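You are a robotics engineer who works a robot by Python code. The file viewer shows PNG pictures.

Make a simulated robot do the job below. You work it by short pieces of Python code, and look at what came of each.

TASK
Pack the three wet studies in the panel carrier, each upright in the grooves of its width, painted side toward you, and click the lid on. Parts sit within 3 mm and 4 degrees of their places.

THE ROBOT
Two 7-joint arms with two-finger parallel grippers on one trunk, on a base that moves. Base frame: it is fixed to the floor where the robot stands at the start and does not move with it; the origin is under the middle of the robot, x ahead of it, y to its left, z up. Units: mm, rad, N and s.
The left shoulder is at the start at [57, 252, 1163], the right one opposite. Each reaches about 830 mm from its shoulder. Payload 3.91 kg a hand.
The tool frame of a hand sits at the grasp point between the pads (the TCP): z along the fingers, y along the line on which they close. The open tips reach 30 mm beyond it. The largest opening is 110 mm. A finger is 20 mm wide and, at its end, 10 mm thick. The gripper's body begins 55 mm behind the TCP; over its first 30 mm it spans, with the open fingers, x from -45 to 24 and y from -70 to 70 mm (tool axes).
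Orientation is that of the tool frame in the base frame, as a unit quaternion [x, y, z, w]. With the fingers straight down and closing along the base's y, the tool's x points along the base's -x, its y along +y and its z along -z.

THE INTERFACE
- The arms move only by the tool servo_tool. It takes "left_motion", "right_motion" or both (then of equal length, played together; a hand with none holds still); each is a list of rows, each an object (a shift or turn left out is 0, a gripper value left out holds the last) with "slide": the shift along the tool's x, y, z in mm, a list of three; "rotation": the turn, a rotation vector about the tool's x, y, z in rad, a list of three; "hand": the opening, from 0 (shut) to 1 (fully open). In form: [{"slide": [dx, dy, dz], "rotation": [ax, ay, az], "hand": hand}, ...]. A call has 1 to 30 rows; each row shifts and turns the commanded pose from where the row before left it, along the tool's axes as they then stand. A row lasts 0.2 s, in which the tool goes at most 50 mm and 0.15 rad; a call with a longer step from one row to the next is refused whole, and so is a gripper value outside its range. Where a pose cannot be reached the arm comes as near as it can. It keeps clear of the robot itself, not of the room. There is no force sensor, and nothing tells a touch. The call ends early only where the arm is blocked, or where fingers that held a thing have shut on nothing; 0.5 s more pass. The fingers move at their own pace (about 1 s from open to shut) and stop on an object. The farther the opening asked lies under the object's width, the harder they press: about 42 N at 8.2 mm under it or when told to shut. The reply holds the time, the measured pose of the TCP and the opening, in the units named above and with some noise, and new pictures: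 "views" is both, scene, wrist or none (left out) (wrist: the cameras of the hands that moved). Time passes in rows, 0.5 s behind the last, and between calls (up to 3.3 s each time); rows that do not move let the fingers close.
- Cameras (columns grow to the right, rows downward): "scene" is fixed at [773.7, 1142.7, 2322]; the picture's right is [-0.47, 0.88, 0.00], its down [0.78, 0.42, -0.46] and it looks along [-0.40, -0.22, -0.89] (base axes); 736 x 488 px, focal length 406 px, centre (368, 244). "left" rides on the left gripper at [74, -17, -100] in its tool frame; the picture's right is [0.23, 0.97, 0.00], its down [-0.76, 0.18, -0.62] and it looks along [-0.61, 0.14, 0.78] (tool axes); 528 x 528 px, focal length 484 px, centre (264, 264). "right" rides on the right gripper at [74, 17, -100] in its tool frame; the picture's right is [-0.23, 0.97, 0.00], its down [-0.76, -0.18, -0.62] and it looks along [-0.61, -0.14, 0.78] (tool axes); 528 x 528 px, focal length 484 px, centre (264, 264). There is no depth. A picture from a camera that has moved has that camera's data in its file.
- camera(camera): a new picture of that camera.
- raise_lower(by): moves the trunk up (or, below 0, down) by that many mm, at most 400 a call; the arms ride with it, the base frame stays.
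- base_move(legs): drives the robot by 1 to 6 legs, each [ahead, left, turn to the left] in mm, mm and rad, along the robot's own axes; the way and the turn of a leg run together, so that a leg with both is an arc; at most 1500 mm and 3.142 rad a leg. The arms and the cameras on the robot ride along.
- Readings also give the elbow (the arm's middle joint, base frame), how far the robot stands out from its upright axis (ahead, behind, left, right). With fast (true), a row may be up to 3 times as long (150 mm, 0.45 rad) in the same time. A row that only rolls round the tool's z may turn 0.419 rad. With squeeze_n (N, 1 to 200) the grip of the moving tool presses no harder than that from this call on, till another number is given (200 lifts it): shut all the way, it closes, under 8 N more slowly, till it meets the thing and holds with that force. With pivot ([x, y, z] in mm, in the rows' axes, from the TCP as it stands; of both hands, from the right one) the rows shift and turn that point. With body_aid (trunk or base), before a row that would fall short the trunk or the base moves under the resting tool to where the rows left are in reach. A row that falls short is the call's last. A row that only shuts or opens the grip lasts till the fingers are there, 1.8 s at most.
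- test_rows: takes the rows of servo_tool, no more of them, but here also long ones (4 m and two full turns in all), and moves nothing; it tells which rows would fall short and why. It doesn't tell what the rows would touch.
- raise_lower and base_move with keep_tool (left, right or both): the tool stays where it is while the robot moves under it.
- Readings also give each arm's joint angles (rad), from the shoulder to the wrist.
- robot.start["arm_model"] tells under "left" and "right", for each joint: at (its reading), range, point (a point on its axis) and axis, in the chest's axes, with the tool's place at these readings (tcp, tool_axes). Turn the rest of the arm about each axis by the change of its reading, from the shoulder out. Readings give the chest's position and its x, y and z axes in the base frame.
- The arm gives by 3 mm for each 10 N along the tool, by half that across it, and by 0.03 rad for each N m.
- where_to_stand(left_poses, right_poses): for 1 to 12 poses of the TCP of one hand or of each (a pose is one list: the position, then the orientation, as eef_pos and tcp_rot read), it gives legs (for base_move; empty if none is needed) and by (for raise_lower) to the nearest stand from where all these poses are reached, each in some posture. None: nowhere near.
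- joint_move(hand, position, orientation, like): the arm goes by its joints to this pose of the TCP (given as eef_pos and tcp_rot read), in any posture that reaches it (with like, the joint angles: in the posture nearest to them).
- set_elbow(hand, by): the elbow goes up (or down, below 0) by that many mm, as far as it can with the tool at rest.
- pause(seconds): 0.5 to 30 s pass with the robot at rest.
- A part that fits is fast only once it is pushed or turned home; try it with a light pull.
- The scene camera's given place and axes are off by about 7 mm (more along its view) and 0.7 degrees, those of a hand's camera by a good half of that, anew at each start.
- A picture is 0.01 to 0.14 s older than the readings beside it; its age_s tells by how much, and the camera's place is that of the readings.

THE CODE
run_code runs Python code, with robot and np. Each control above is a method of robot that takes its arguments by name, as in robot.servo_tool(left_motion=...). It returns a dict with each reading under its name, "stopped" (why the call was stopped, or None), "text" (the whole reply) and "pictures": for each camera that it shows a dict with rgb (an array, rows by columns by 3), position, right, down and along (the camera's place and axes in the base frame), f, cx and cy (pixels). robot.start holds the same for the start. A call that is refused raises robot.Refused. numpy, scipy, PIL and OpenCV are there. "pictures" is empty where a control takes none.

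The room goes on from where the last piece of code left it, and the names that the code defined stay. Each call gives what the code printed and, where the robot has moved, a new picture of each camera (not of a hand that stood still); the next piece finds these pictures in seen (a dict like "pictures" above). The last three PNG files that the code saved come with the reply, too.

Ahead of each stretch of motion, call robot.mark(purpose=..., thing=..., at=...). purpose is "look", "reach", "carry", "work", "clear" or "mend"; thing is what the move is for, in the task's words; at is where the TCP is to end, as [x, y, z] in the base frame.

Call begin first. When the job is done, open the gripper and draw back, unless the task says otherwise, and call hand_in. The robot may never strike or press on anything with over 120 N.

Request:
begin()

```text
The code runs in /workdir/runs/start0.
t: 0.0
left_eef_pos: [355.8, 455.0, 1238.5]
left_tcp_rot: [0.0, 1.0, 0.0, 0.0]
left_width: 109.8
left_joint angles: [0.499, 2.098, 0.326, 1.784, 2.19, -1.808, 0.358]
left_elbow: [71.9, 534.7, 1343.4]
right_eef_pos: [322.4, -319.9, 1227.9]
right_tcp_rot: [-0.001, 1.0, 0.001, 0.0]
right_width: 109.8
right_joint angles: [0.393, 2.187, 0.599, 2.086, -0.766, 1.665, -2.382]
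right_elbow: [85.9, -514.0, 1369.0]
trunk travel left (down, up): [-424.0, 91.0]
robot x, y, heading: [0.6, 0.1, -0.003]
stands out: [404.0, 280.0, 611.0, 595.0]
chest position: [38.7, -0.1, 1171.6]
chest axes: [[0.912, 0.0, -0.4102], [0.0, 1.0, 0.0], [0.4102, 0.0, 0.912]]
at 0 s; pictures: scene, right, left
```

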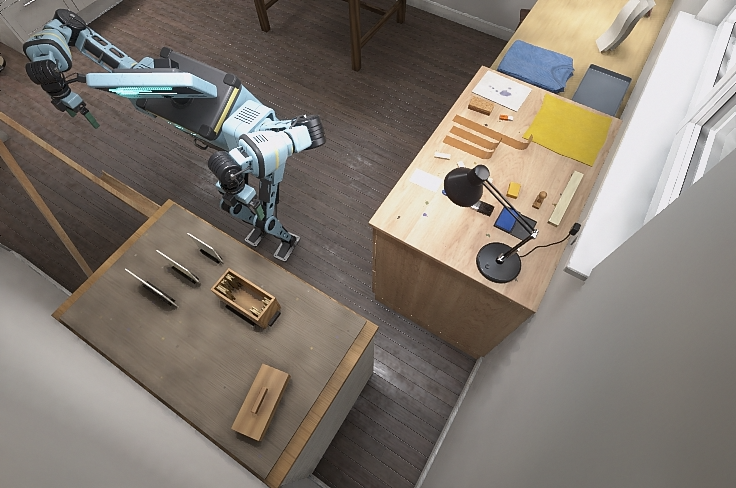

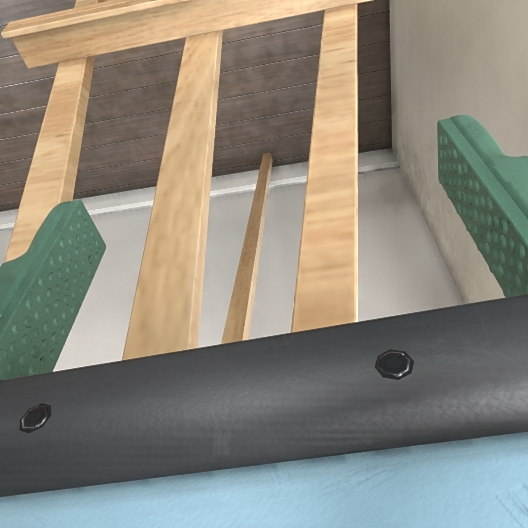

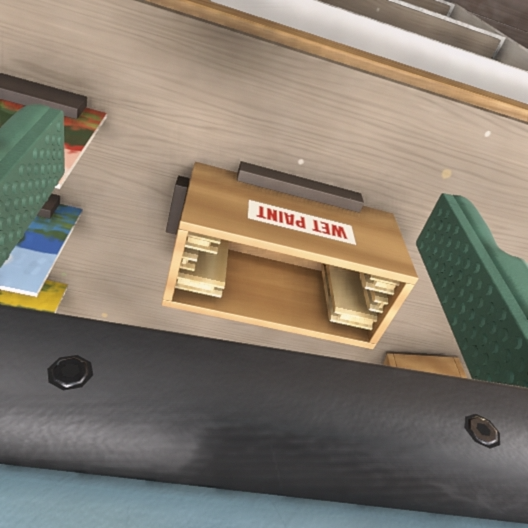

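```python
from PIL import Image
import json
S=robot.start
print(S.keys())
print(S['text'])
print(json.dumps(S['arm_model'],default=str))
for k,p in S['pictures'].items():
    print(k,{a:(b if a!='rgb' else b.shape) for a,b in p.items()})
def crop(p,box,s,name):
    im=Image.fromarray(np.asarray(p['rgb']).astype(np.uint8)).crop(box)
    im=im.resize((im.width*s,im.height*s),Image.BICUBIC); im.save(name)
crop(S['pictures']['scene'],(100,200,340,460),4,'a.png')
crop(S['pictures']['left'],(0,50,528,400),2,'b.png')
crop(S['pictures']['left'],(150,140,450,370),4,'c.png')
```

```text
dict_keys(['stopped', 'text', 't', 'left_eef_pos', 'left_tcp_rot', 'left_width', 'left_joint angles', 'left_elbow', 'right_eef_pos', 'right_tcp_rot', 'right_width', 'right_joint angles', 'right_elbow', 'trunk travel left (down, up)', 'robot x, y, heading', 'stands out', 'chest position', 'chest axes', 'pictures', 'arm_model'])
t: 0.0
left_eef_pos: [355.8, 455.0, 1238.5]
left_tcp_rot: [0.0, 1.0, 0.0, 0.0]
left_width: 109.8
left_joint angles: [0.499, 2.098, 0.326, 1.784, 2.19, -1.808, 0.358]
left_elbow: [71.9, 534.7, 1343.4]
right_eef_pos: [322.4, -319.9, 1227.9]
right_tcp_rot: [-0.001, 1.0, 0.001, 0.0]
right_width: 109.8
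right_joint angles: [0.393, 2.187, 0.599, 2.086, -0.766, 1.665, -2.382]
right_elbow: [85.9, -514.0, 1369.0]
trunk travel left (down, up): [-424.0, 91.0]
robot x, y, heading: [0.6, 0.1, -0.003]
stands out: [404.0, 280.0, 611.0, 595.0]
chest position: [38.7, -0.1, 1171.6]
chest axes: [[0.912, 0.0, -0.4102], [0.0, 1.0, 0.0], [0.4102, 0.0, 0.912]]
{"left": {"at": [0.49899, 2.09841, 0.32673, 1.78303, 2.19004, -1.80816, 0.35727], "range": [[-1.15192, 2.96706], [-0.40143, 2.56563], [-2.56563, 2.56563], [0.03491, 2.51327], [-2.86234, 2.86234], [-2.00713, 2.00713], [-3.00197, 3.00197]], "point": [[20.0, 182.0, 0.0], [20.0, 252.0, 0.0], [-4.1, 338.3, 44.1], [-39.2, 534.7, 168.0], [30.3, 525.6, 243.2], [183.6, 454.6, 366.0], [206.2, 454.6, 315.9]], "axis": [[0.0, -1.0, 0.0], [0.878, 0.0, 0.4786], [0.241, -0.864, -0.4421], [0.6734, 0.4769, -0.565], [-0.734, 0.3399, -0.588], [-0.3189, -0.9369, -0.1434], [-0.4102, 0.0, 0.912]], "slides": [false, false, false, false, false, false, false], "tcp": [261.5, 454.6, 192.7], "tool_axes": [[-0.912, 0.0, -0.4102], [0.0, 1.0, 0.0], [0.4102, 0.0, -0.912]]}, "right": {"at": [0.39322, 2.18672, 0.59812, 2.08514, -0.7669, 1.66539, -2.3829], "range": [[-1.15192, 2.96706], [-0.40143, 2.56563], [-2.56563, 2.56563], [0.03491, 2.51327], [-2.86234, 2.86234], [-2.00713, 2.00713], [-3.00197, 3.00197]], "point": [[20.0, -182.0, 0.0], [20.0, -252.0, 0.0], [-2.1, -333.5, 53.3], [-36.0, -513.9, 199.8], [27.8, -463.1, 262.3], [157.4, -320.0, 342.3], [179.9, -320.0, 292.1]], "axis": [[0.0, -1.0, 0.0], [-0.9237, 0.0, -0.3831], [-0.2214, -0.8162, 0.5337], [-0.7785, 0.4775, 0.4074], [0.6202, 0.6848, 0.3826], [-0.6274, 0.7258, -0.2821], [0.4102, 0.0001, -0.912]], "slides": [false, false, false, false, false, false, false], "tcp": [235.3, -320.0, 169.0], "tool_axes": [[-0.912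, 0.0001, -0.4102], [0.0001, 1.0, 0.0001], [0.4102, 0.0001, -0.912]]}}
scene {'position': array([ 773.7, 1142.7, 2322. ]), 'right': array([-0.4743,  0.8803,  0.    ]), 'down': array([ 0.7821,  0.4214, -0.4591]), 'along': array([-0.4041, -0.2177, -0.8884]), 'f': 405.9, 'cx': 368.0, 'cy': 244.0, 'age_s': 0.053, 'rgb': (488, 736, 3)}
right {'position': array([ 250.2, -302.1, 1328.4]), 'right': array([2.274e-01, 9.738e-01, 6.000e-04]), 'down': array([ 0.7627, -0.1786,  0.6217]), 'along': array([ 0.6055, -0.141 , -0.7833]), 'f': 483.8, 'cx': 264.0, 'cy': 264.0, 'age_s': 0.039, 'rgb': (528, 528, 3)}
left {'position': array([ 283.1,  437.4, 1338.2]), 'right': array([-0.2271,  0.9738,  0.0013]), 'down': array([0.762 , 0.1768, 0.623 ]), 'along': array([ 0.6065,  0.1425, -0.7822]), 'f': 483.8, 'cx': 264.0, 'cy': 264.0, 'age_s': 0.036, 'rgb': (528, 528, 3)}
at 0 s; pictures: a.png, b.png, c.png
```

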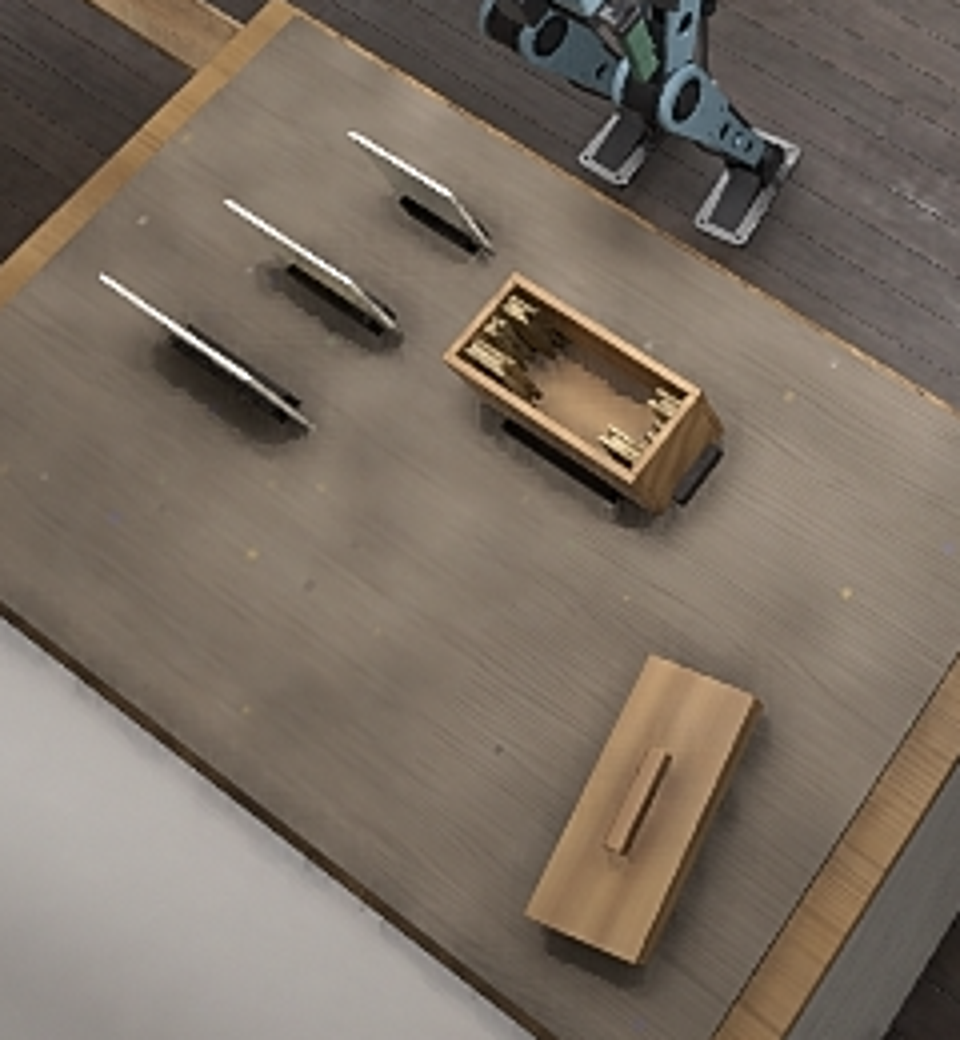

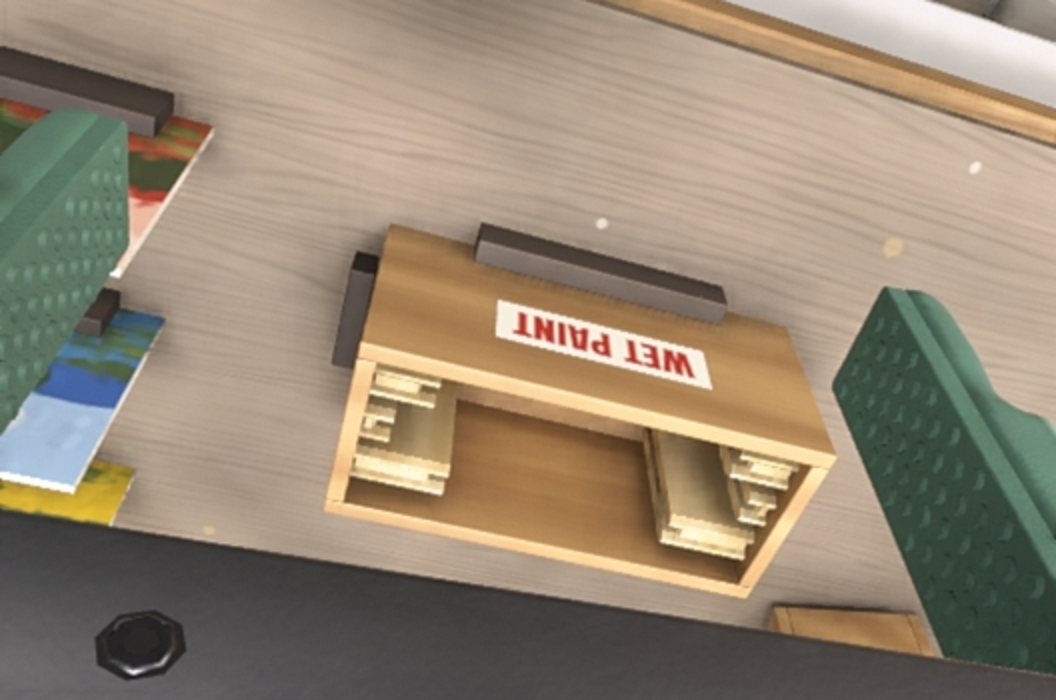

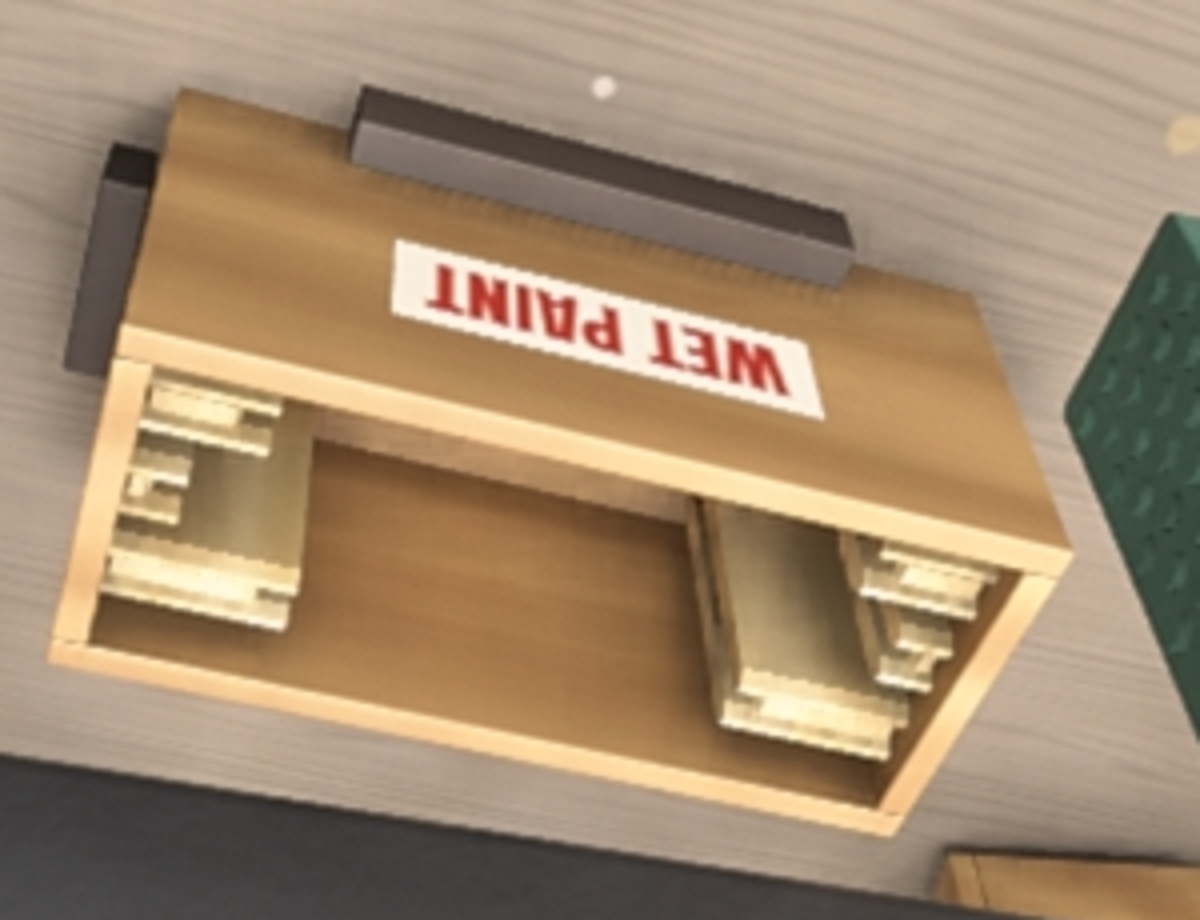

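```python
def ray(p,uv):
    d=np.array(p['along'])+np.array(p['right'])*(uv[0]-p['cx'])/p['f']+np.array(p['down'])*(uv[1]-p['cy'])/p['f']
    return np.array(p['position'],float),d/np.linalg.norm(d)
def tri(obs):
    A=np.zeros((3,3));b=np.zeros(3);rs=[]
    for p,uv in obs:
        o,d=ray(p,uv);M=np.eye(3)-np.outer(d,d);A+=M;b+=M@o;rs.append((o,M))
    X=np.linalg.solve(A,b)
    return X,[round(float(np.linalg.norm(M@(X-o))),1) for o,M in rs]
def onz(p,uv,z):
    o,d=ray(p,uv);return o+d*(z-o[2])/d[2]
def proj(p,X):
    v=np.array(X,float)-np.array(p['position']);z=v@np.array(p['along'])
    return np.stack([p['cx']+p['f']*(v@np.array(p['right']))/z,p['cy']+p['f']*(v@np.array(p['down']))/z],-1)
np.set_printoptions(precision=2,suppress=True)
sc=S['pictures']['scene'];L0=S['pictures']['left']
A=lambda x,y:(100+x/4,200+y/4)
C=lambda x,y:(150+x/4,140+y/4)
B=lambda x,y:(x/2,50+y/2)
for n,a,c in [('nr',A(516,272),C(122,325)),('nl',A(700,393),C(1073,552)),('fl',A(633,483),C(893,836)),('fr',A(444,356),C(48,660)),
 ('bot nl',A(723,428),C(972,293)),('spot',A(789,397),B(893,246)),('spot2',A(834,365),B(975,167)),('spot3',A(650,344),B(601,223)),
 ('p1 top l',A(449,193),B(117,276)),('p2 top l',A(350,285),B(73,491)),('p1 bot l',A(493,251),B(213,128)),('p2 bot l',A(398,330),B(164,318)),('p3 bot',A(313,430),B(134,470))]:
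    print(n,*tri([(sc,a),(L0,c)]))
```

```text
nr [ 498.55  429.2  1017.23] [9.0, 9.0]
nl [ 515.11  637.09 1012.14] [6.7, 6.7]
fl [ 607.24  631.77 1015.01] [8.4, 8.4]
fr [ 590.58  424.1  1019.4 ] [8.8, 8.8]
bot nl [512.84 635.44 910.49] [7.0, 7.0]
spot [459.1  670.99 905.51] [7.1, 7.1]
spot2 [412.86 690.69 903.47] [7.0, 7.0]
spot3 [477.46 527.34 908.96] [8.8, 8.8]
p1 top l [ 470.04  347.62 1048.75] [8.4, 8.4]
p2 top l [ 578.92  326.02 1044.89] [8.3, 8.3]
p1 bot l [469.47 345.63 919.68] [7.2, 7.2]
p2 bot l [574.97 322.78 923.06] [4.1, 4.1]
p3 bot [687.3  307.87 915.05] [8.4, 8.4]
at 0 s; pictures: none, as the robot has not moved
```

```python
for n,a,b in [('p1',A(349,133),A(449,193)),('p2',A(226,202),A(350,285)),('p3',A(101,275),A(250,378))]:
    P,Q=onz(sc,a,1047),onz(sc,b,1047);print(n,P,Q,(P+Q)/2,np.linalg.norm(P-Q),np.degrees(np.arctan2(-(Q-P)[0],(Q-P)[1])))
for a in [A(652,655),A(755,695),A(636,963),A(526,914),A(655,747),A(670,753),A(624,855),A(606,848)]:
    print(onz(sc,a,945))
for a in [(169,199),(379,326),(275,487),(52,316)]: print(onz(sc,a,905))
for c in [C(243,415),C(900,570),C(153,487),C(935,640),C(262,595),C(757,703)]: print(onz(L0,c,1010))
ims=[robot.camera(camera='scene')['pictures']['scene'] for i in range(6)]
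sc2=dict(ims[0]);sc2['rgb']=np.mean([i['rgb'] for i in ims],0)
ims=[robot.camera(camera='left')['pictures']['left'] for i in range(6)]
for i in ims: print(i['position'],i['along'])
L0m=dict(ims[0]);L0m['rgb']=np.mean([i['rgb'] for i in ims],0)
crop(sc2,(115,220,235,320),9,'a.png')
crop(L0m,(0,60,130,330),5,'b.png')
crop(sc2,(215,350,305,450),9,'c.png')
```

```text
p1 [ 462.89  239.29 1047.  ] [ 468.35  356.08 1047.  ] [ 465.62  297.69 1047.  ] 116.911004028303 -2.677102211226135
p2 [ 568.11  189.54 1047.  ] [ 578.57  337.01 1047.  ] [ 573.34  263.27 1047.  ] 147.8401111429678 -4.057662259952088
p3 [ 672.48  143.07 1047.  ] [ 683.8   318.85 1047.  ] [ 678.14  230.96 1047.  ] 176.14289020908473 -3.687457028144881
[705.55 710.85 945.  ]
[691.91 803.66 945.  ]
[900.59 833.04 945.  ]
[912.9 738.3 945. ]
[764.22 755.   945.  ]
[762.28 768.31 945.  ]
[842.34 780.26 945.  ]
[844.87 764.82 945.  ]
[336.72 -34.89 905.  ]
[399.71 985.69 905.  ]
[984.18 939.13 905.  ]
[925.48 -67.47 905.  ]
[ 526.52  448.73 1010.  ]
[ 535.73  598.75 1010.  ]
[ 549.95  432.89 1010.  ]
[ 553.95  614.41 1010.  ]
[ 575.35  460.98 1010.  ]
[ 582.55  580.94 1010.  ]
[ 283.1  437.4 1338.2] [ 0.61  0.14 -0.78]
[ 283.1  437.4 1338.2] [ 0.61  0.14 -0.78]
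[ 283.1  437.4 1338.2] [ 0.61  0.14 -0.78]
[ 283.1  437.4 1338.2] [ 0.61  0.14 -0.78]
[ 283.1  437.4 1338.2] [ 0.61  0.14 -0.78]
[ 283.1  437.4 1338.2] [ 0.61  0.14 -0.78]
at 0 s; pictures: a.png, b.png, c.png
```

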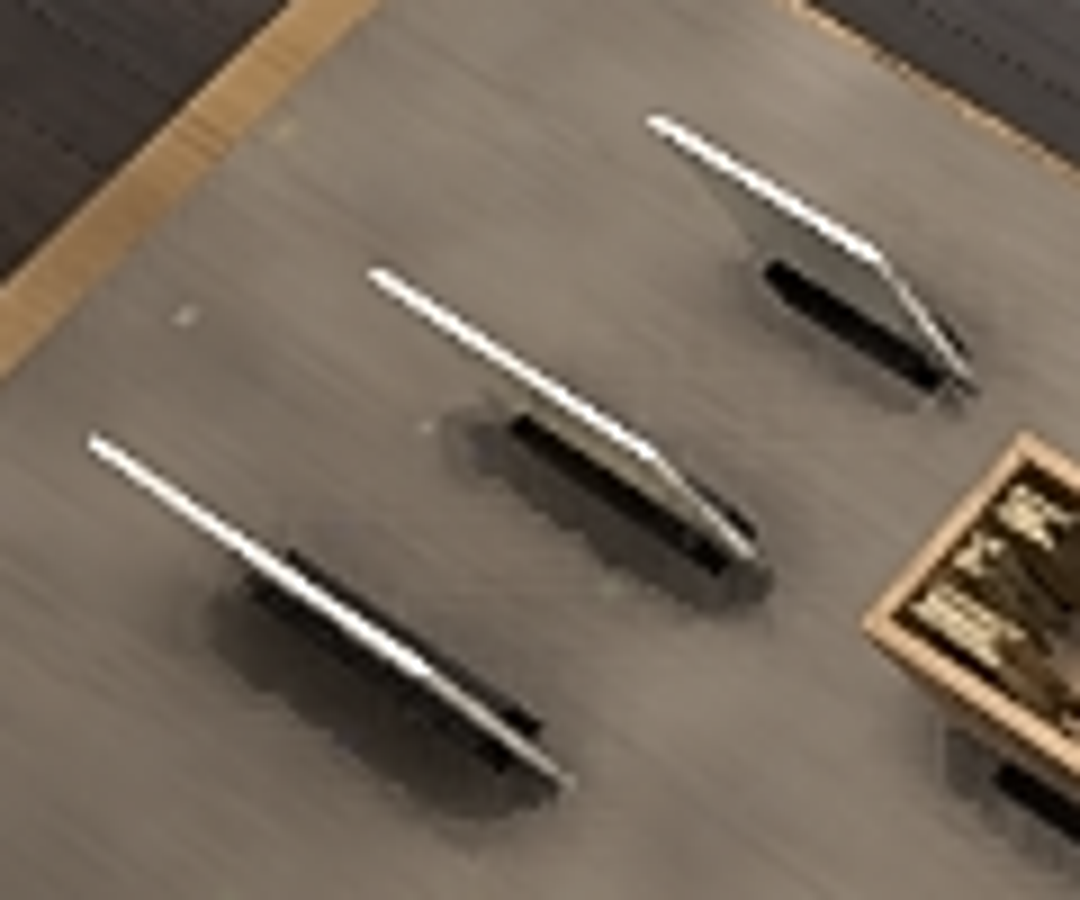

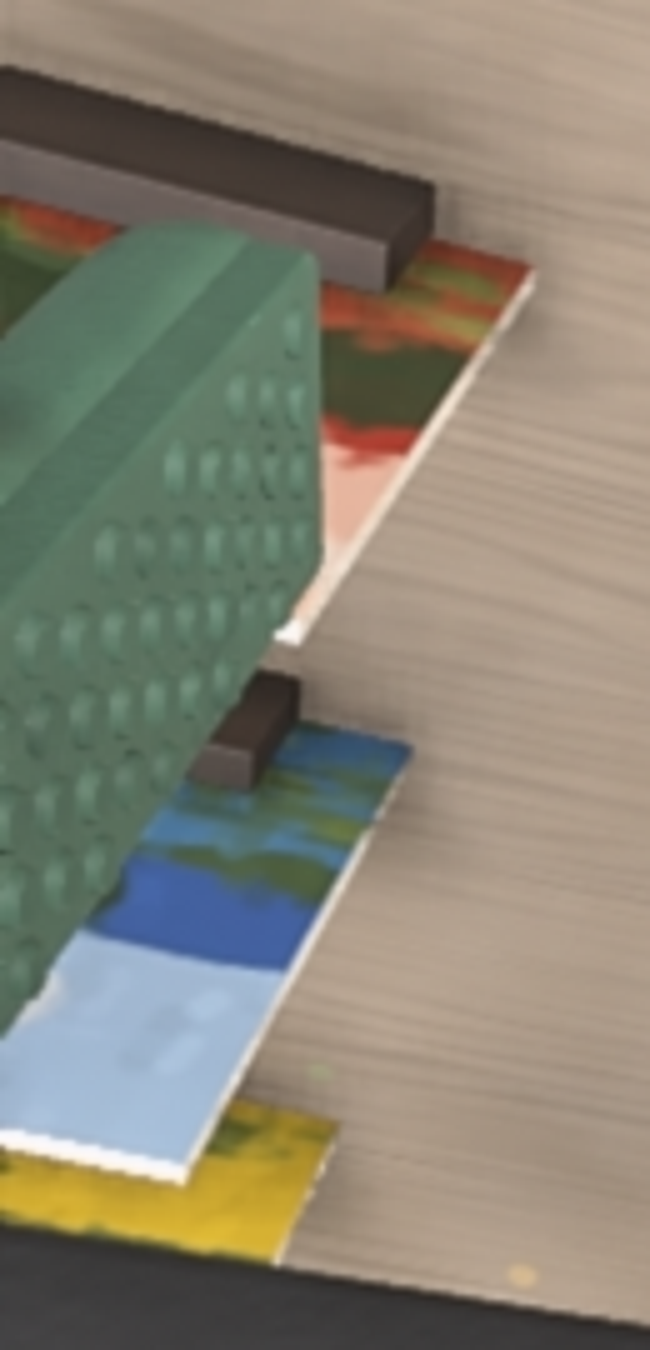

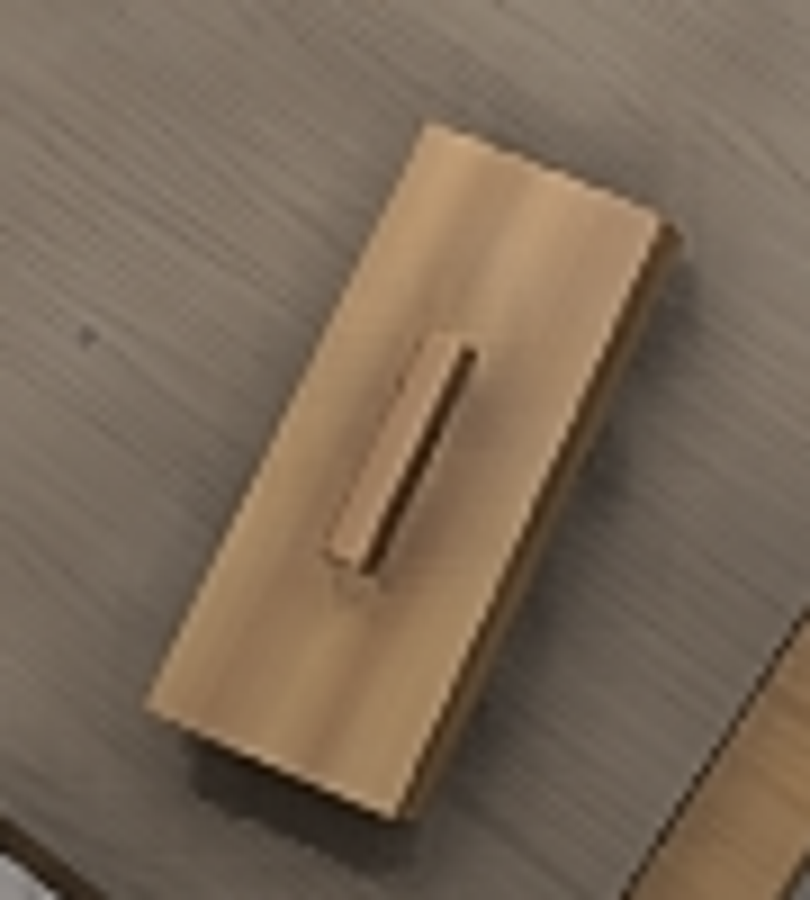

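```python
from scipy.spatial.transform import Rotation as Rot, Slerp
R0=np.diag([-1.,1,-1])
def Ry(deg): return Rot.from_euler('z',deg,degrees=True).as_matrix()@R0
def pose(p,deg): return list(map(float,p))+list(map(float,Rot.from_matrix(Ry(deg)).as_quat()))
def rows_between(ps):
    out=[]
    for (p0,Ra),(p1,Rb) in zip(ps[:-1],ps[1:]):
        out.append({'slide':[float(v) for v in Ra.T@(np.array(p1,float)-np.array(p0,float))],'rotation':[float(v) for v in Rot.from_matrix(Ra.T@Rb).as_rotvec()]})
    return out
for yaw in (-94,86):
    W=[((573,255,1060),yaw),((573,255,1200),yaw),((530,528,1200),yaw),((530,528,1060),yaw),((678,222,1200),yaw),((678,222,1060),yaw),((466,290,1200),yaw),((466,290,1060),yaw),((800,760,1100),8),((800,760,975),8),((553,528,1150),yaw),((553,528,1085),yaw)]
    print(yaw,robot.where_to_stand(left_poses=[pose(*w) for w in W])['text'])
    for sh in [(100,250,0),(80,200,0)]:
        ps=[(S['left_eef_pos'],R0)]+[(np.array(w[0])-sh,Ry(w[1])) for w in W]
        print(sh,robot.test_rows(left_motion=rows_between(ps))['text'])
for uv in [(246,240),(256,246),(274,257),(286,261)]: print(onz(sc,uv,0))
```

```text
-94 legs: [[75.0, 375.0, 0.0], [0.0, 0.0, -0.524]]
by: 0.0
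(100, 250, 0) left hand would fall short: row 1, 2, 3, 5, 6, 7, 8, 9, 10, 11 (row 1: joint 2 at its end (1 is at the shoulder); short by 130.0 mm and 0.436 rad; another posture of the arm reaches the last pose; with body_aid the robot looks for a place from which the rows are in reach)
(80, 200, 0) left hand would fall short: row 1, 2, 3, 5, 6, 7, 8, 9, 10, 11 (row 1: joint 2 at its end (1 is at the shoulder); short by 87.0 mm and 0.314 rad; another posture of the arm reaches the last pose; with body_aid the robot looks for a place from which the rows are in reach)
86 legs: [[75.0, 375.0, 0.0], [0.0, 0.0, -0.524]]
by: 0.0
(100, 250, 0) left hand would fall short: row 1, 2, 3, 5, 6, 7, 8, 9, 10, 11 (row 1: joint 2 at its end (1 is at the shoulder); short by 130.0 mm and 0.384 rad; another posture of the arm reaches the last pose; with body_aid the robot looks for a place from which the rows are in reach)
(80, 200, 0) left hand would fall short: row 1, 2, 3, 5, 6, 7, 8, 9, 10, 11 (row 1: joint 2 at its end (1 is at the shoulder); short by 87.0 mm and 0.297 rad; another posture of the arm reaches the last pose; with body_aid the robot looks for a place from which the rows are in reach)
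[  66.37 -135.21    0.  ]
[ 71.43 -52.7    0.  ]
[81.52 93.51  0.  ]
[ 68.82 175.94   0.  ]
at 0 s; pictures: scene
```

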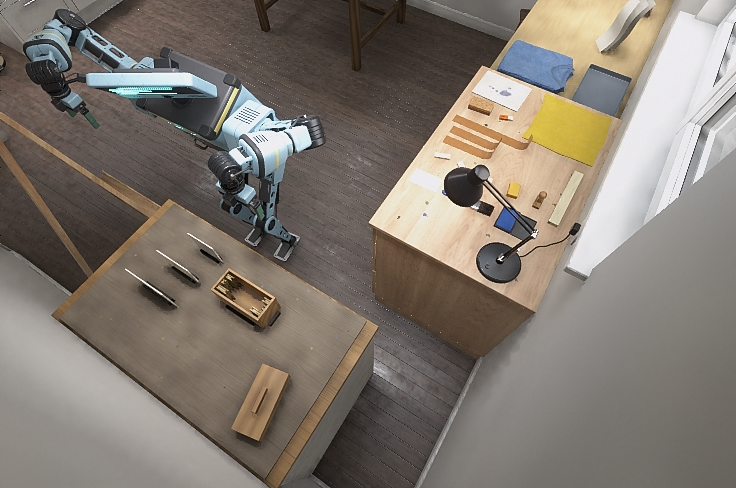

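```python
from scipy.optimize import least_squares
AM=S['arm_model']['left']
q0=np.array(AM['at']);rng=np.array(AM['range']);PT=np.array(AM['point']);AX=np.array(AM['axis']);AX/=np.linalg.norm(AX,axis=1)[:,None]
Cp=np.array(S['chest position']);Ca=np.array(S['chest axes']).T
def fk(q,Cp=Cp,Ca=Ca,allp=False):
    R=np.eye(3);t=np.zeros(3);pts=[]
    for i in range(7):
        pts.append(Cp+Ca@(R@PT[i]+t))
        Ri=Rot.from_rotvec(AX[i]*(q[i]-q0[i])).as_matrix()
        t=t+R@(PT[i]-Ri@PT[i]);R=R@Ri
    p=Cp+Ca@(R@np.array(AM['tcp'])+t);Rt=Ca@R@np.array(AM['tool_axes']).T
    return (p,Rt,np.array(pts)) if allp else (p,Rt)
print(fk(q0,allp=True))
def ik(p,R,qi,w=0.5):
    def f(q):
        a,b=fk(q);return np.r_[a-p,300*Rot.from_matrix(b@R.T).as_rotvec(),w*(q-qi)]
    r=least_squares(f,np.clip(qi,rng[:,0]+.06,rng[:,1]-.06),bounds=(rng[:,0]+.05,rng[:,1]-.05),max_nfev=40)
    return r.x,np.linalg.norm(r.fun[:6])
for z in (1060,1200):
  print('z',z)
  for x in (350,450,550,650,720):
    s=''
    for y in (0,100,200,300,400,500,600):
        q,e=ik(np.array([x,y,z]),Ry(0),q0); s+=f'  {e:4.0f}({q[1]:.2f},{q[3]:.2f},{q[5]:.2f})'
    print(x,s)
for yaw in (-94,86):
    W=[((573,255,1060),yaw),((573,255,1200),yaw),((530,528,1200),yaw),((530,528,1060),yaw),((678,222,1200),yaw),((678,222,1060),yaw),((466,290,1200),yaw),((466,290,1060),yaw),((800,760,1100),8),((800,760,975),8),((553,528,1150),yaw),((553,528,1085),yaw)]
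    for sh in [(0,0,0),(100,0,0),(150,100,0)]:
        ps=[(S['left_eef_pos'],R0)]+[(np.array(w[0])-sh,Ry(w[1])) for w in W]
        print(yaw,sh,robot.test_rows(left_motion=rows_between(ps))['text'])
```

```text
(array([ 356.23,  454.5 , 1240.08]), array([[-1.,  0., -0.],
       [ 0.,  1.,  0.],
       [-0.,  0., -1.]]), array([[  56.94,  181.9 , 1163.4 ],
       [  56.94,  251.9 , 1163.4 ],
       [  53.05,  338.2 , 1213.5 ],
       [  71.86,  534.6 , 1340.9 ],
       [ 166.09,  525.5 , 1380.97],
       [ 356.28,  454.5 , 1430.08],
       [ 356.34,  454.5 , 1375.12]]))
z 1060
350     97(2.52,2.25,-1.39)    12(2.52,2.24,-1.54)     0(2.46,2.33,-1.08)     0(2.22,2.33,-1.17)     0(1.89,2.22,-1.47)     0(1.80,2.01,-1.60)     0(1.99,1.72,-1.41)
450    109(2.52,2.03,-1.41)    29(2.52,1.95,-1.57)     0(2.51,1.96,-1.20)     0(2.39,1.97,-1.14)     0(2.19,1.87,-1.26)     0(2.05,1.68,-1.37)     0(2.00,1.38,-1.43)
550    139(2.52,1.83,-1.39)    66(2.52,1.71,-1.54)     0(2.52,1.53,-1.64)     0(2.50,1.53,-1.26)     0(2.41,1.43,-1.26)     0(2.32,1.22,-1.33)     0(2.29,0.83,-1.44)
650    183(2.52,1.66,-1.32)   118(2.52,1.53,-1.45)    63(2.52,1.34,-1.57)    23(2.52,1.10,-1.66)     4(2.52,0.80,-1.71)    11(2.52,0.48,-1.70)    43(2.52,0.21,-1.63)
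720    221(2.52,1.56,-1.26)   161(2.52,1.43,-1.38)   112(2.52,1.25,-1.48)    78(2.52,1.03,-1.55)    62(2.52,0.78,-1.59)    68(2.52,0.52,-1.58)    95(2.52,0.29,-1.53)
z 1200
350    103(2.52,2.10,-1.45)    21(2.52,2.04,-1.63)     0(2.46,2.09,-1.42)     0(2.29,2.09,-1.50)     0(2.10,1.99,-1.67)     0(1.95,1.80,-1.84)     0(1.93,1.51,-1.88)
450    123(2.52,1.92,-1.49)    46(2.52,1.81,-1.68)     0(2.52,1.75,-1.53)     0(2.46,1.75,-1.46)     0(2.31,1.66,-1.55)     0(2.20,1.46,-1.65)     0(2.17,1.14,-1.71)
550    157(2.52,1.75,-1.48)    87(2.52,1.62,-1.65)    26(2.52,1.44,-1.82)     0(2.52,1.31,-1.64)     0(2.51,1.20,-1.56)     0(2.43,0.95,-1.65)     2(2.50,0.19,-1.89)
650    202(2.52,1.60,-1.42)   140(2.52,1.47,-1.57)    89(2.52,1.29,-1.71)    51(2.52,1.06,-1.82)    34(2.52,0.79,-1.88)    41(2.52,0.51,-1.87)    70(2.52,0.25,-1.80)
720    239(2.52,1.52,-1.36)   183(2.52,1.38,-1.49)   137(2.52,1.21,-1.61)   104(2.52,1.01,-1.70)    90(2.52,0.78,-1.75)    95(2.52,0.54,-1.74)   120(2.52,0.32,-1.68)
-94 (0, 0, 0) left hand would fall short: row 2, 5, 6, 7, 9, 10, 11 (row 2: joint 2 at its end (1 is at the shoulder); short by 9.0 mm and 0.0 rad; another posture of the arm reaches the last pose; with body_aid the robot looks for a place from which the rows are in reach)
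-94 (100, 0, 0) left hand would fall short: row 5, 6, 9, 10, 11 (row 5: joint 2 at its end (1 is at the shoulder); short by 27.0 mm and 0.0 rad; another posture of the arm reaches the last pose; with body_aid the robot looks for a place from which the rows are in reach)
-94 (150, 100, 0) left hand would fall short: row 5, 6, 7, 9, 10, 11 (row 5: joint 2 at its end (1 is at the shoulder); short by 62.0 mm and 0.0 rad; another posture of the arm reaches the last pose; with body_aid the robot looks for a place from which the rows are in reach)
86 (0, 0, 0) left hand would fall short: row 2, 5, 6, 7, 9, 10, 11 (row 2: joint 2 at its end (1 is at the shoulder); short by 8.0 mm and 0.0 rad; another posture of the arm reaches the last pose; with body_aid the robot looks for a place from which the rows are in reach)
86 (100, 0, 0) left hand would fall short: row 5, 6, 9, 10, 11 (row 5: joint 2 at its end (1 is at the shoulder); short by 28.0 mm and 0.0 rad; another posture of the arm reaches the last pose; with body_aid the robot looks for a place from which the rows are in reach)
86 (150, 100, 0) left hand would fall short: row 5, 6, 7, 9, 10, 11 (row 5: joint 2 at its end (1 is at the shoulder); short by 62.0 mm and 0.0 rad; another posture of the arm reaches the last pose; with body_aid the robot looks for a place from which the rows are in reach)
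at 0 s; pictures: scene
```

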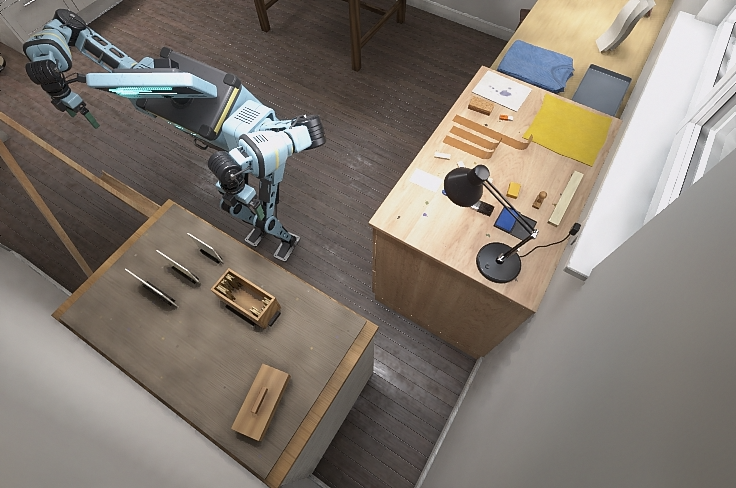

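```python
import time
def rodr(a,t):
    K=np.array([[0,-a[2],a[1]],[a[2],0,-a[0]],[-a[1],a[0],0]]);return np.eye(3)+np.sin(t)*K+(1-np.cos(t))*K@K
TCP0=np.array(AM['tcp']);TA0=np.array(AM['tool_axes']).T
def fkj(q,Cp=Cp,Ca=Ca):
    R=Ca.copy();t=Cp.copy();pts=[];axs=[]
    for i in range(7):
        pts.append(R@PT[i]+t);axs.append(R@AX[i])
        Ri=rodr(AX[i],q[i]-q0[i]);t=t+R@(PT[i]-Ri@PT[i]);R=R@Ri
    p=R@TCP0+t;pts=np.array(pts);axs=np.array(axs)
    return p,R@TA0,np.vstack([np.cross(axs,p-pts).T,300*axs.T]),pts
def ik2(p,R,qi,m=0.05,Cp=Cp,Ca=Ca):
    lo=rng[:,0]+m;hi=rng[:,1]-m;lo[3]=0.45
    def f(q):
        a,b,J,_=fkj(q,Cp,Ca);return np.r_[a-p,300*Rot.from_matrix(b@R.T).as_rotvec(),.5*(q-qi)]
    def jf(q): return np.vstack([fkj(q,Cp,Ca)[2],.5*np.eye(7)])
    r=least_squares(f,np.clip(qi,lo+.01,hi-.01),jf,bounds=(lo,hi),max_nfev=25)
    return r.x,np.linalg.norm(r.fun[:6])
W=[((573,255,1190),-94),((678,222,1190),-94),((466,290,1190),-94),((466,290,1060),-94),((530,528,1190),-94),((530,528,1060),-94),((800,760,1080),8),((800,760,975),8)]
t0=time.time();res=[]
for bx in (80,130):
  for by in (150,225,300):
    for th in (-0.4,-0.6,-0.8):
        Rz=Rot.from_euler('z',-th).as_matrix()
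        es=[ik2(Rz@(np.array(w[0])-(bx,by,0)),Rz@Ry(w[1]),q0,0.12)[1] for w in W]
        print(bx,by,th,np.round(es))
print(time.time()-t0)
crop(sc2,(170,90,350,280),5,'a.png')
```

```text
80 150 -0.4 [ 0.  0.  0. 26.  0.  0. 57. 50.]
80 150 -0.6 [ 0.  0.  0. 63.  0.  0. 48. 41.]
80 150 -0.8 [ 0.  0. 17. 91. 60. 46. 51. 44.]
80 225 -0.4 [ 0. 27.  0.  1.  0.  0. 23. 16.]
80 225 -0.6 [ 0.  0.  0. 42.  0.  0. 11.  3.]
80 225 -0.8 [ 0.  0.  9. 80. 23. 11. 10.  3.]
80 300 -0.4 [35. 83.  7.  0.  0.  0.  0.  0.]
80 300 -0.6 [ 0.  0.  0.  6.  0. 10.  0.  0.]
80 300 -0.8 [ 0.  0.  0. 47.  0. 24.  0.  0.]
130 150 -0.4 [ 0.  0.  0. 65.  0.  0. 23. 16.]
130 150 -0.6 [  0.   0.  25. 103.   3.   0.  16.   9.]
130 150 -0.8 [  0.   0.  43. 131. 104.  89.  22.  14.]
130 225 -0.4 [ 0. 12.  0. 34.  0.  9.  0.  0.]
130 225 -0.6 [ 0.  0.  6. 76.  0. 26.  0.  0.]
130 225 -0.8 [  0.   0.  34. 116.  58.  50.   0.   0.]
130 300 -0.4 [32. 70. 15. 10.  0. 22.  0.  0.]
130 300 -0.6 [ 0.  0.  0. 33.  0. 49.  0.  0.]
130 300 -0.8 [ 0.  0.  5. 75.  1. 61.  0.  0.]
1.4940118789672852
at 0 s; pictures: a.png
```

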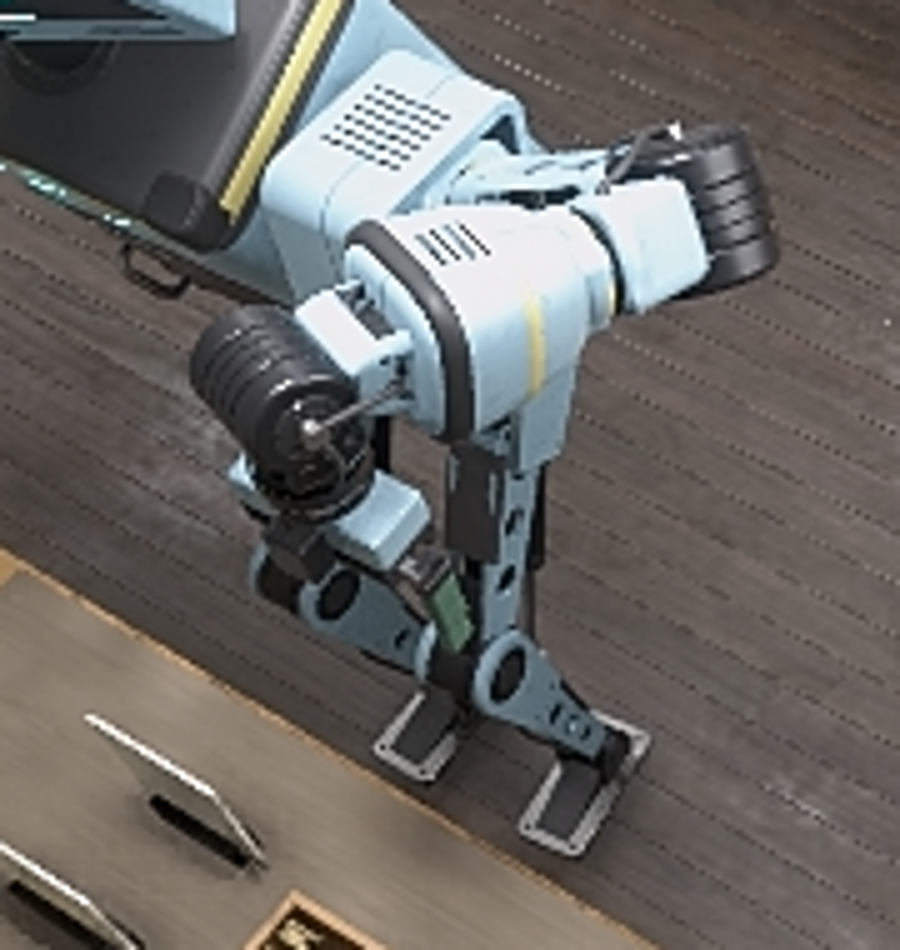

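```python
W=[((573,255,1170),-94),((678,222,1170),-94),((466,290,1170),-94),((466,290,1060),-94),((530,528,1190),-94),((530,528,1060),-94),((800,760,1050),8),((800,760,975),8)]
res=[]
for bx in (20,40,60,80):
  for by in (300,330,360,390):
    for th in (-0.55,-0.62,-0.7,-0.78):
        Rz=Rot.from_euler('z',-th).as_matrix()
        es=[ik2(Rz@(np.array(w[0])-(bx,by,0)),Rz@Ry(w[1]),q0,0.2)[1] for w in W]
        res.append((max(es),bx,by,th,np.round(es)))
for r in sorted(res,key=lambda r:r[0])[:8]: print(r)
_,bx,by,th,_=sorted(res,key=lambda r:r[0])[0]
Rz=Rot.from_euler('z',-th).as_matrix()
for yaw in (-94,86):
    WW=[((530,528,1200),yaw/2),((573,255,1150),yaw),((573,255,1060),yaw),((573,255,1180),yaw),((530,528,1190),yaw),((530,528,1060),yaw),((678,222,1180),yaw),((678,222,1060),yaw),((466,290,1180),yaw),((466,290,1060),yaw),((580,528,1190),yaw),((800,760,1060),8),((800,760,975),8),((553,528,1150),yaw),((553,528,1085),yaw)]
    ps=[(S['left_eef_pos'],R0)]+[(Rz@(np.array(w[0])-(bx,by,0)),Rz@Ry(w[1])) for w in WW]
    print(yaw,robot.test_rows(left_motion=rows_between(ps))['text'])
    q=q0
    for p,R in ps[1:]:
        q,e=ik2(p,R,q,0.12);print(q,round(e))
print('knee',onz(sc,(266,226),400),'other table corner',onz(sc,(370,222),750),onz(sc,(482,67),750),onz(sc,(374,300),0),'lamp',onz(sc,(445,185),1200))
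```

```text
(np.float64(6.126642013991482), 20, 360, -0.78, array([0., 0., 0., 0., 0., 6., 0., 0.]))
(np.float64(8.995497271304231), 20, 330, -0.78, array([0., 0., 0., 9., 0., 2., 0., 0.]))
(np.float64(9.253367460623021), 20, 330, -0.7, array([0., 9., 0., 0., 0., 0., 3., 0.]))
(np.float64(11.496199031150098), 40, 330, -0.7, array([ 0.,  3.,  0.,  5.,  0., 11.,  0.,  0.]))
(np.float64(14.365471706017507), 20, 300, -0.7, array([ 0.,  0.,  0.,  8.,  0.,  0., 14., 11.]))
(np.float64(15.163517060928731), 40, 300, -0.62, array([ 0., 15.,  0.,  4.,  0.,  0.,  3.,  0.]))
(np.float64(17.06417807015792), 60, 300, -0.62, array([ 0.,  9.,  0., 17.,  0., 15.,  0.,  0.]))
(np.float64(17.757067153546153), 20, 390, -0.78, array([ 0., 18.,  0.,  0.,  0.,  7.,  0.,  0.]))
-94 left hand would fall short: row 11, 12, 13 (row 11: joint 1, 6 at its end (1 is at the shoulder); short by 109.0 mm and 0.0 rad; another posture of the arm reaches the last pose; with body_aid the robot looks for a place from which the rows are in reach)
[ 1.19  2.19 -0.34  2.1   2.21 -1.76  0.21] 0
[-0.19  2.3   0.81  1.78  2.14 -1.5  -0.19] 0
[-0.3   2.27  0.72  1.89  2.02 -1.3  -0.13] 0
[-0.15  2.32  0.82  1.72  2.19 -1.56 -0.21] 0
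[ 1.15  2.27 -0.39  2.12  2.24 -1.66 -0.67] 0
[ 1.16  2.23 -0.76  2.34  1.98 -1.32 -0.6 ] 0
[ 2.42  0.78 -1.65  1.22  1.78 -1.89 -0.41] 0
[ 2.23  0.88 -1.67  1.41  1.7  -1.67 -0.34] 0
[ 2.56  1.02 -1.54  2.1   2.1  -1.85  0.29] 0
[ 2.36  1.1  -1.68  2.28  1.84 -1.63  0.32] 0
[ 1.17  1.97 -0.3   1.96  2.05 -1.89 -0.6 ] 0
[ 1.65  1.47 -0.63  0.65  1.05 -1.89 -0.  ] 0
[ 1.35  1.56 -0.9   0.72  1.54 -1.58  0.08] 0
[ 1.49  1.92 -0.6   2.13  2.   -1.89 -0.5 ] 0
[ 1.5   2.   -0.84  2.23  1.9  -1.66 -0.54] 0
86 left hand would fall short: row 10, 14 (row 10: joint 2, 7 at its end (1 is at the shoulder); short by 21.0 mm and 0.0 rad; another posture of the arm reaches the last pose; with body_aid the robot looks for a place from which the rows are in reach)
[ 1.04  2.44 -0.41  2.1   2.35 -1.54  1.59] 0
[-0.03  2.45  0.52  1.78  2.31 -1.34  2.83] 0
[-0.14  2.45  0.43  1.89  2.21 -1.11  2.88] 1
[-0.01  2.45  0.57  1.72  2.33 -1.43  2.82] 0
[ 1.11  2.33 -0.4   2.12  2.27 -1.6   2.43] 0
[ 1.11  2.26 -0.75  2.34  2.   -1.27  2.52] 0
[-0.41  2.45  0.91  1.22  2.12 -1.64  2.64] 0
[-0.53  2.38  0.81  1.41  2.06 -1.38  2.71] 0
[ 0.3   2.45  0.43  2.08  2.48 -1.31  2.88] 23
[ 0.15  2.45  0.26  2.24  2.32 -0.97  2.88] 39
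[ 0.88  2.44 -0.43  1.96  2.34 -1.45  2.23] 0
[ 1.67  1.47 -0.65  0.65  1.06 -1.88 -0.  ] 0
[ 1.37  1.56 -0.91  0.72  1.54 -1.58  0.08] 0
[ 1.07  2.29 -0.5   2.13  2.18 -1.5   2.42] 0
[ 1.07  2.25 -0.66  2.23  2.06 -1.34  2.46] 0
knee [ 66.06 129.49 400.  ] other table corner [-43.37 712.7  750.  ] [-1232.66   790.43   750.  ] [ 33.95 785.16  -0.  ] lamp [ -56.2   989.82 1200.  ]
at 0 s; pictures: scene
```

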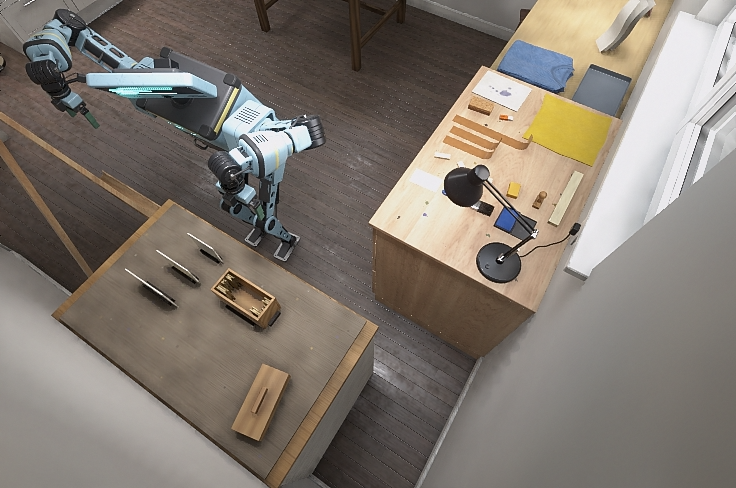

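```python
W=[((573,255,1180),-94),((678,222,1170),-94),((466,290,1170),-94),((466,290,1060),-94),((530,528,1210),-94),((580,528,1210),-94),((530,528,1060),-94)]
res=[]
for bx in (20,50,80,110):
  for by in (0,50,100,150,200,250):
    for th in (-0.2,-0.3,-0.4,-0.5,-0.6):
        Rz=Rot.from_euler('z',-th).as_matrix()
        es=[ik2(Rz@(np.array(w[0])-(bx,by,0)),Rz@Ry(w[1]),q0,0.2)[1] for w in W]
        res.append((max(es),bx,by,th,np.round(es)))
yaw=-94
for r in sorted(res,key=lambda r:r[0])[:10]:
    print(r)
    _,bx,by,th,_=r
    Rz=Rot.from_euler('z',-th).as_matrix()
    WW=[((573,255,1150),yaw),((573,255,1060),yaw),((573,255,1180),yaw),((530,528,1210),yaw),((530,528,1060),yaw),((530,528,1120),yaw),((678,222,1120),yaw),((678,222,1060),yaw),((678,222,1180),yaw),((555,528,1200),yaw),((555,528,1060),yaw),((466,290,1120),yaw),((466,290,1060),yaw),((466,290,1180),yaw),((580,528,1200),yaw),((580,528,1060),yaw)]
    ps=[(S['left_eef_pos'],R0)]+[(Rz@(np.array(w[0])-(bx,by,0)),Rz@Ry(w[1])) for w in WW]
    print('   hand at',Rz.T@np.array(S['left_eef_pos'])+(bx,by,0),robot.test_rows(left_motion=rows_between(ps))['text'])
```

```text
(np.float64(0.05050616686157153), 20, 0, -0.4, array([0., 0., 0., 0., 0., 0., 0.]))
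   hand at [ 524.9   280.53 1238.5 ] every row is in reach
(np.float64(0.07563850949446546), 20, 0, -0.3, array([0., 0., 0., 0., 0., 0., 0.]))
   hand at [ 494.37  329.53 1238.5 ] every row is in reach
(np.float64(3.456983351752341), 20, 50, -0.4, array([0., 0., 0., 3., 0., 0., 0.]))
   hand at [ 524.9   330.53 1238.5 ] every row is in reach
(np.float64(4.159200775251203), 20, 100, -0.4, array([0., 0., 0., 4., 0., 0., 0.]))
   hand at [ 524.9   380.53 1238.5 ] every row is in reach
(np.float64(5.3717388927513525), 50, 0, -0.3, array([0., 0., 0., 5., 0., 0., 0.]))
   hand at [ 524.37  329.53 1238.5 ] every row is in reach
(np.float64(7.178658513767061), 20, 200, -0.5, array([0., 7., 0., 6., 0., 0., 0.]))
   hand at [ 550.38  428.72 1238.5 ] left hand would fall short: row 15, 16 (row 15: joint 1, 6 at its end (1 is at the shoulder); short by 144.0 mm and 0.0 rad; another posture of the arm reaches the last pose; with body_aid the robot looks for a place from which the rows are in reach)
(np.float64(7.901121168346132), 20, 50, -0.3, array([0., 8., 0., 0., 0., 0., 0.]))
   hand at [ 494.37  379.53 1238.5 ] every row is in reach
(np.float64(7.922034535414741), 50, 0, -0.2, array([0., 8., 0., 0., 0., 0., 0.]))
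   hand at [ 489.1   375.24 1238.5 ] every row is in reach
(np.float64(7.947624624241833), 20, 0, -0.5, array([0., 0., 0., 8., 0., 0., 0.]))
   hand at [ 550.38  228.72 1238.5 ] every row is in reach
(np.float64(8.787227287119014), 20, 250, -0.6, array([0., 0., 0., 9., 0., 0., 0.]))
   hand at [ 570.57  424.63 1238.5 ] left hand would fall short: row 15, 16 (row 15: joint 1, 6 at its end (1 is at the shoulder); short by 151.0 mm and 0.0 rad; another posture of the arm reaches the last pose; with body_aid the robot looks for a place from which the rows are in reach)
at 0 s; pictures: scene
```

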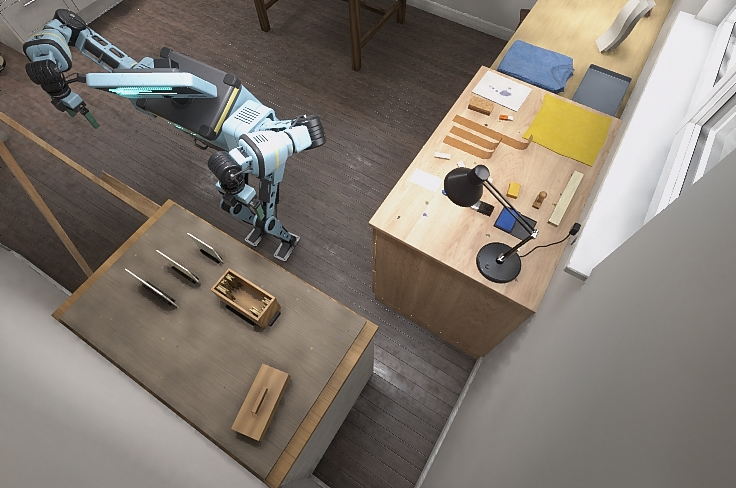

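```python
VIEWS={}
def snap(name,n=4):
    rs=[robot.camera(camera='left') for i in range(n)]
    ps=[r['pictures']['left'] for r in rs]
    p=dict(ps[-1]);p['rgb']=np.mean([i['rgb'] for i in ps],0)
    for k in ('position','right','down','along'): p[k]=np.mean([i[k] for i in ps],0)
    p['read']={k:v for k,v in rs[-1].items() if k!='pictures'}
    VIEWS[name]=p;return p
VIEWS['v0']=L0m
robot.mark(purpose='reach',thing='blue study (150 mm)',at=[573,255,1060])
r=robot.base_move(legs=[[20,80,-0.37]])
print(r['text'])
p=snap('v1');print(p['read']['text']);print(p['position'],p['along'])
crop(p,(0,0,528,400),2,'a.png')
```

```text
t: 1.6
left_eef_pos: [531.3, 367.1, 1240.6]
left_tcp_rot: [0.185, 0.983, 0.001, 0.001]
left_width: 109.8
left_joint angles: [0.499, 2.1, 0.326, 1.784, 2.19, -1.808, 0.358]
left_elbow: [294.5, 547.0, 1339.7]
right_eef_pos: [217.3, -343.0, 1228.5]
right_tcp_rot: [0.185, 0.983, 0.001, 0.0]
right_width: 109.8
right_joint angles: [0.393, 2.187, 0.599, 2.086, -0.766, 1.665, -2.382]
right_elbow: [-68.0, -438.1, 1367.8]
trunk travel left (down, up): [-424.0, 90.0]
robot x, y, heading: [35.5, 72.4, -0.375]
stands out: [404.0, 281.0, 610.0, 596.0]
chest position: [70.1, 58.1, 1170.7]
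chest axes: [[0.8496, -0.3319, -0.4098], [0.3643, 0.9313, 0.0009], [0.3814, -0.15, 0.9122]]
taken
[ 457.1  376.  1338.4] [ 0.62 -0.09 -0.78]
at 2 s; pictures: scene, right, left, a.png
```

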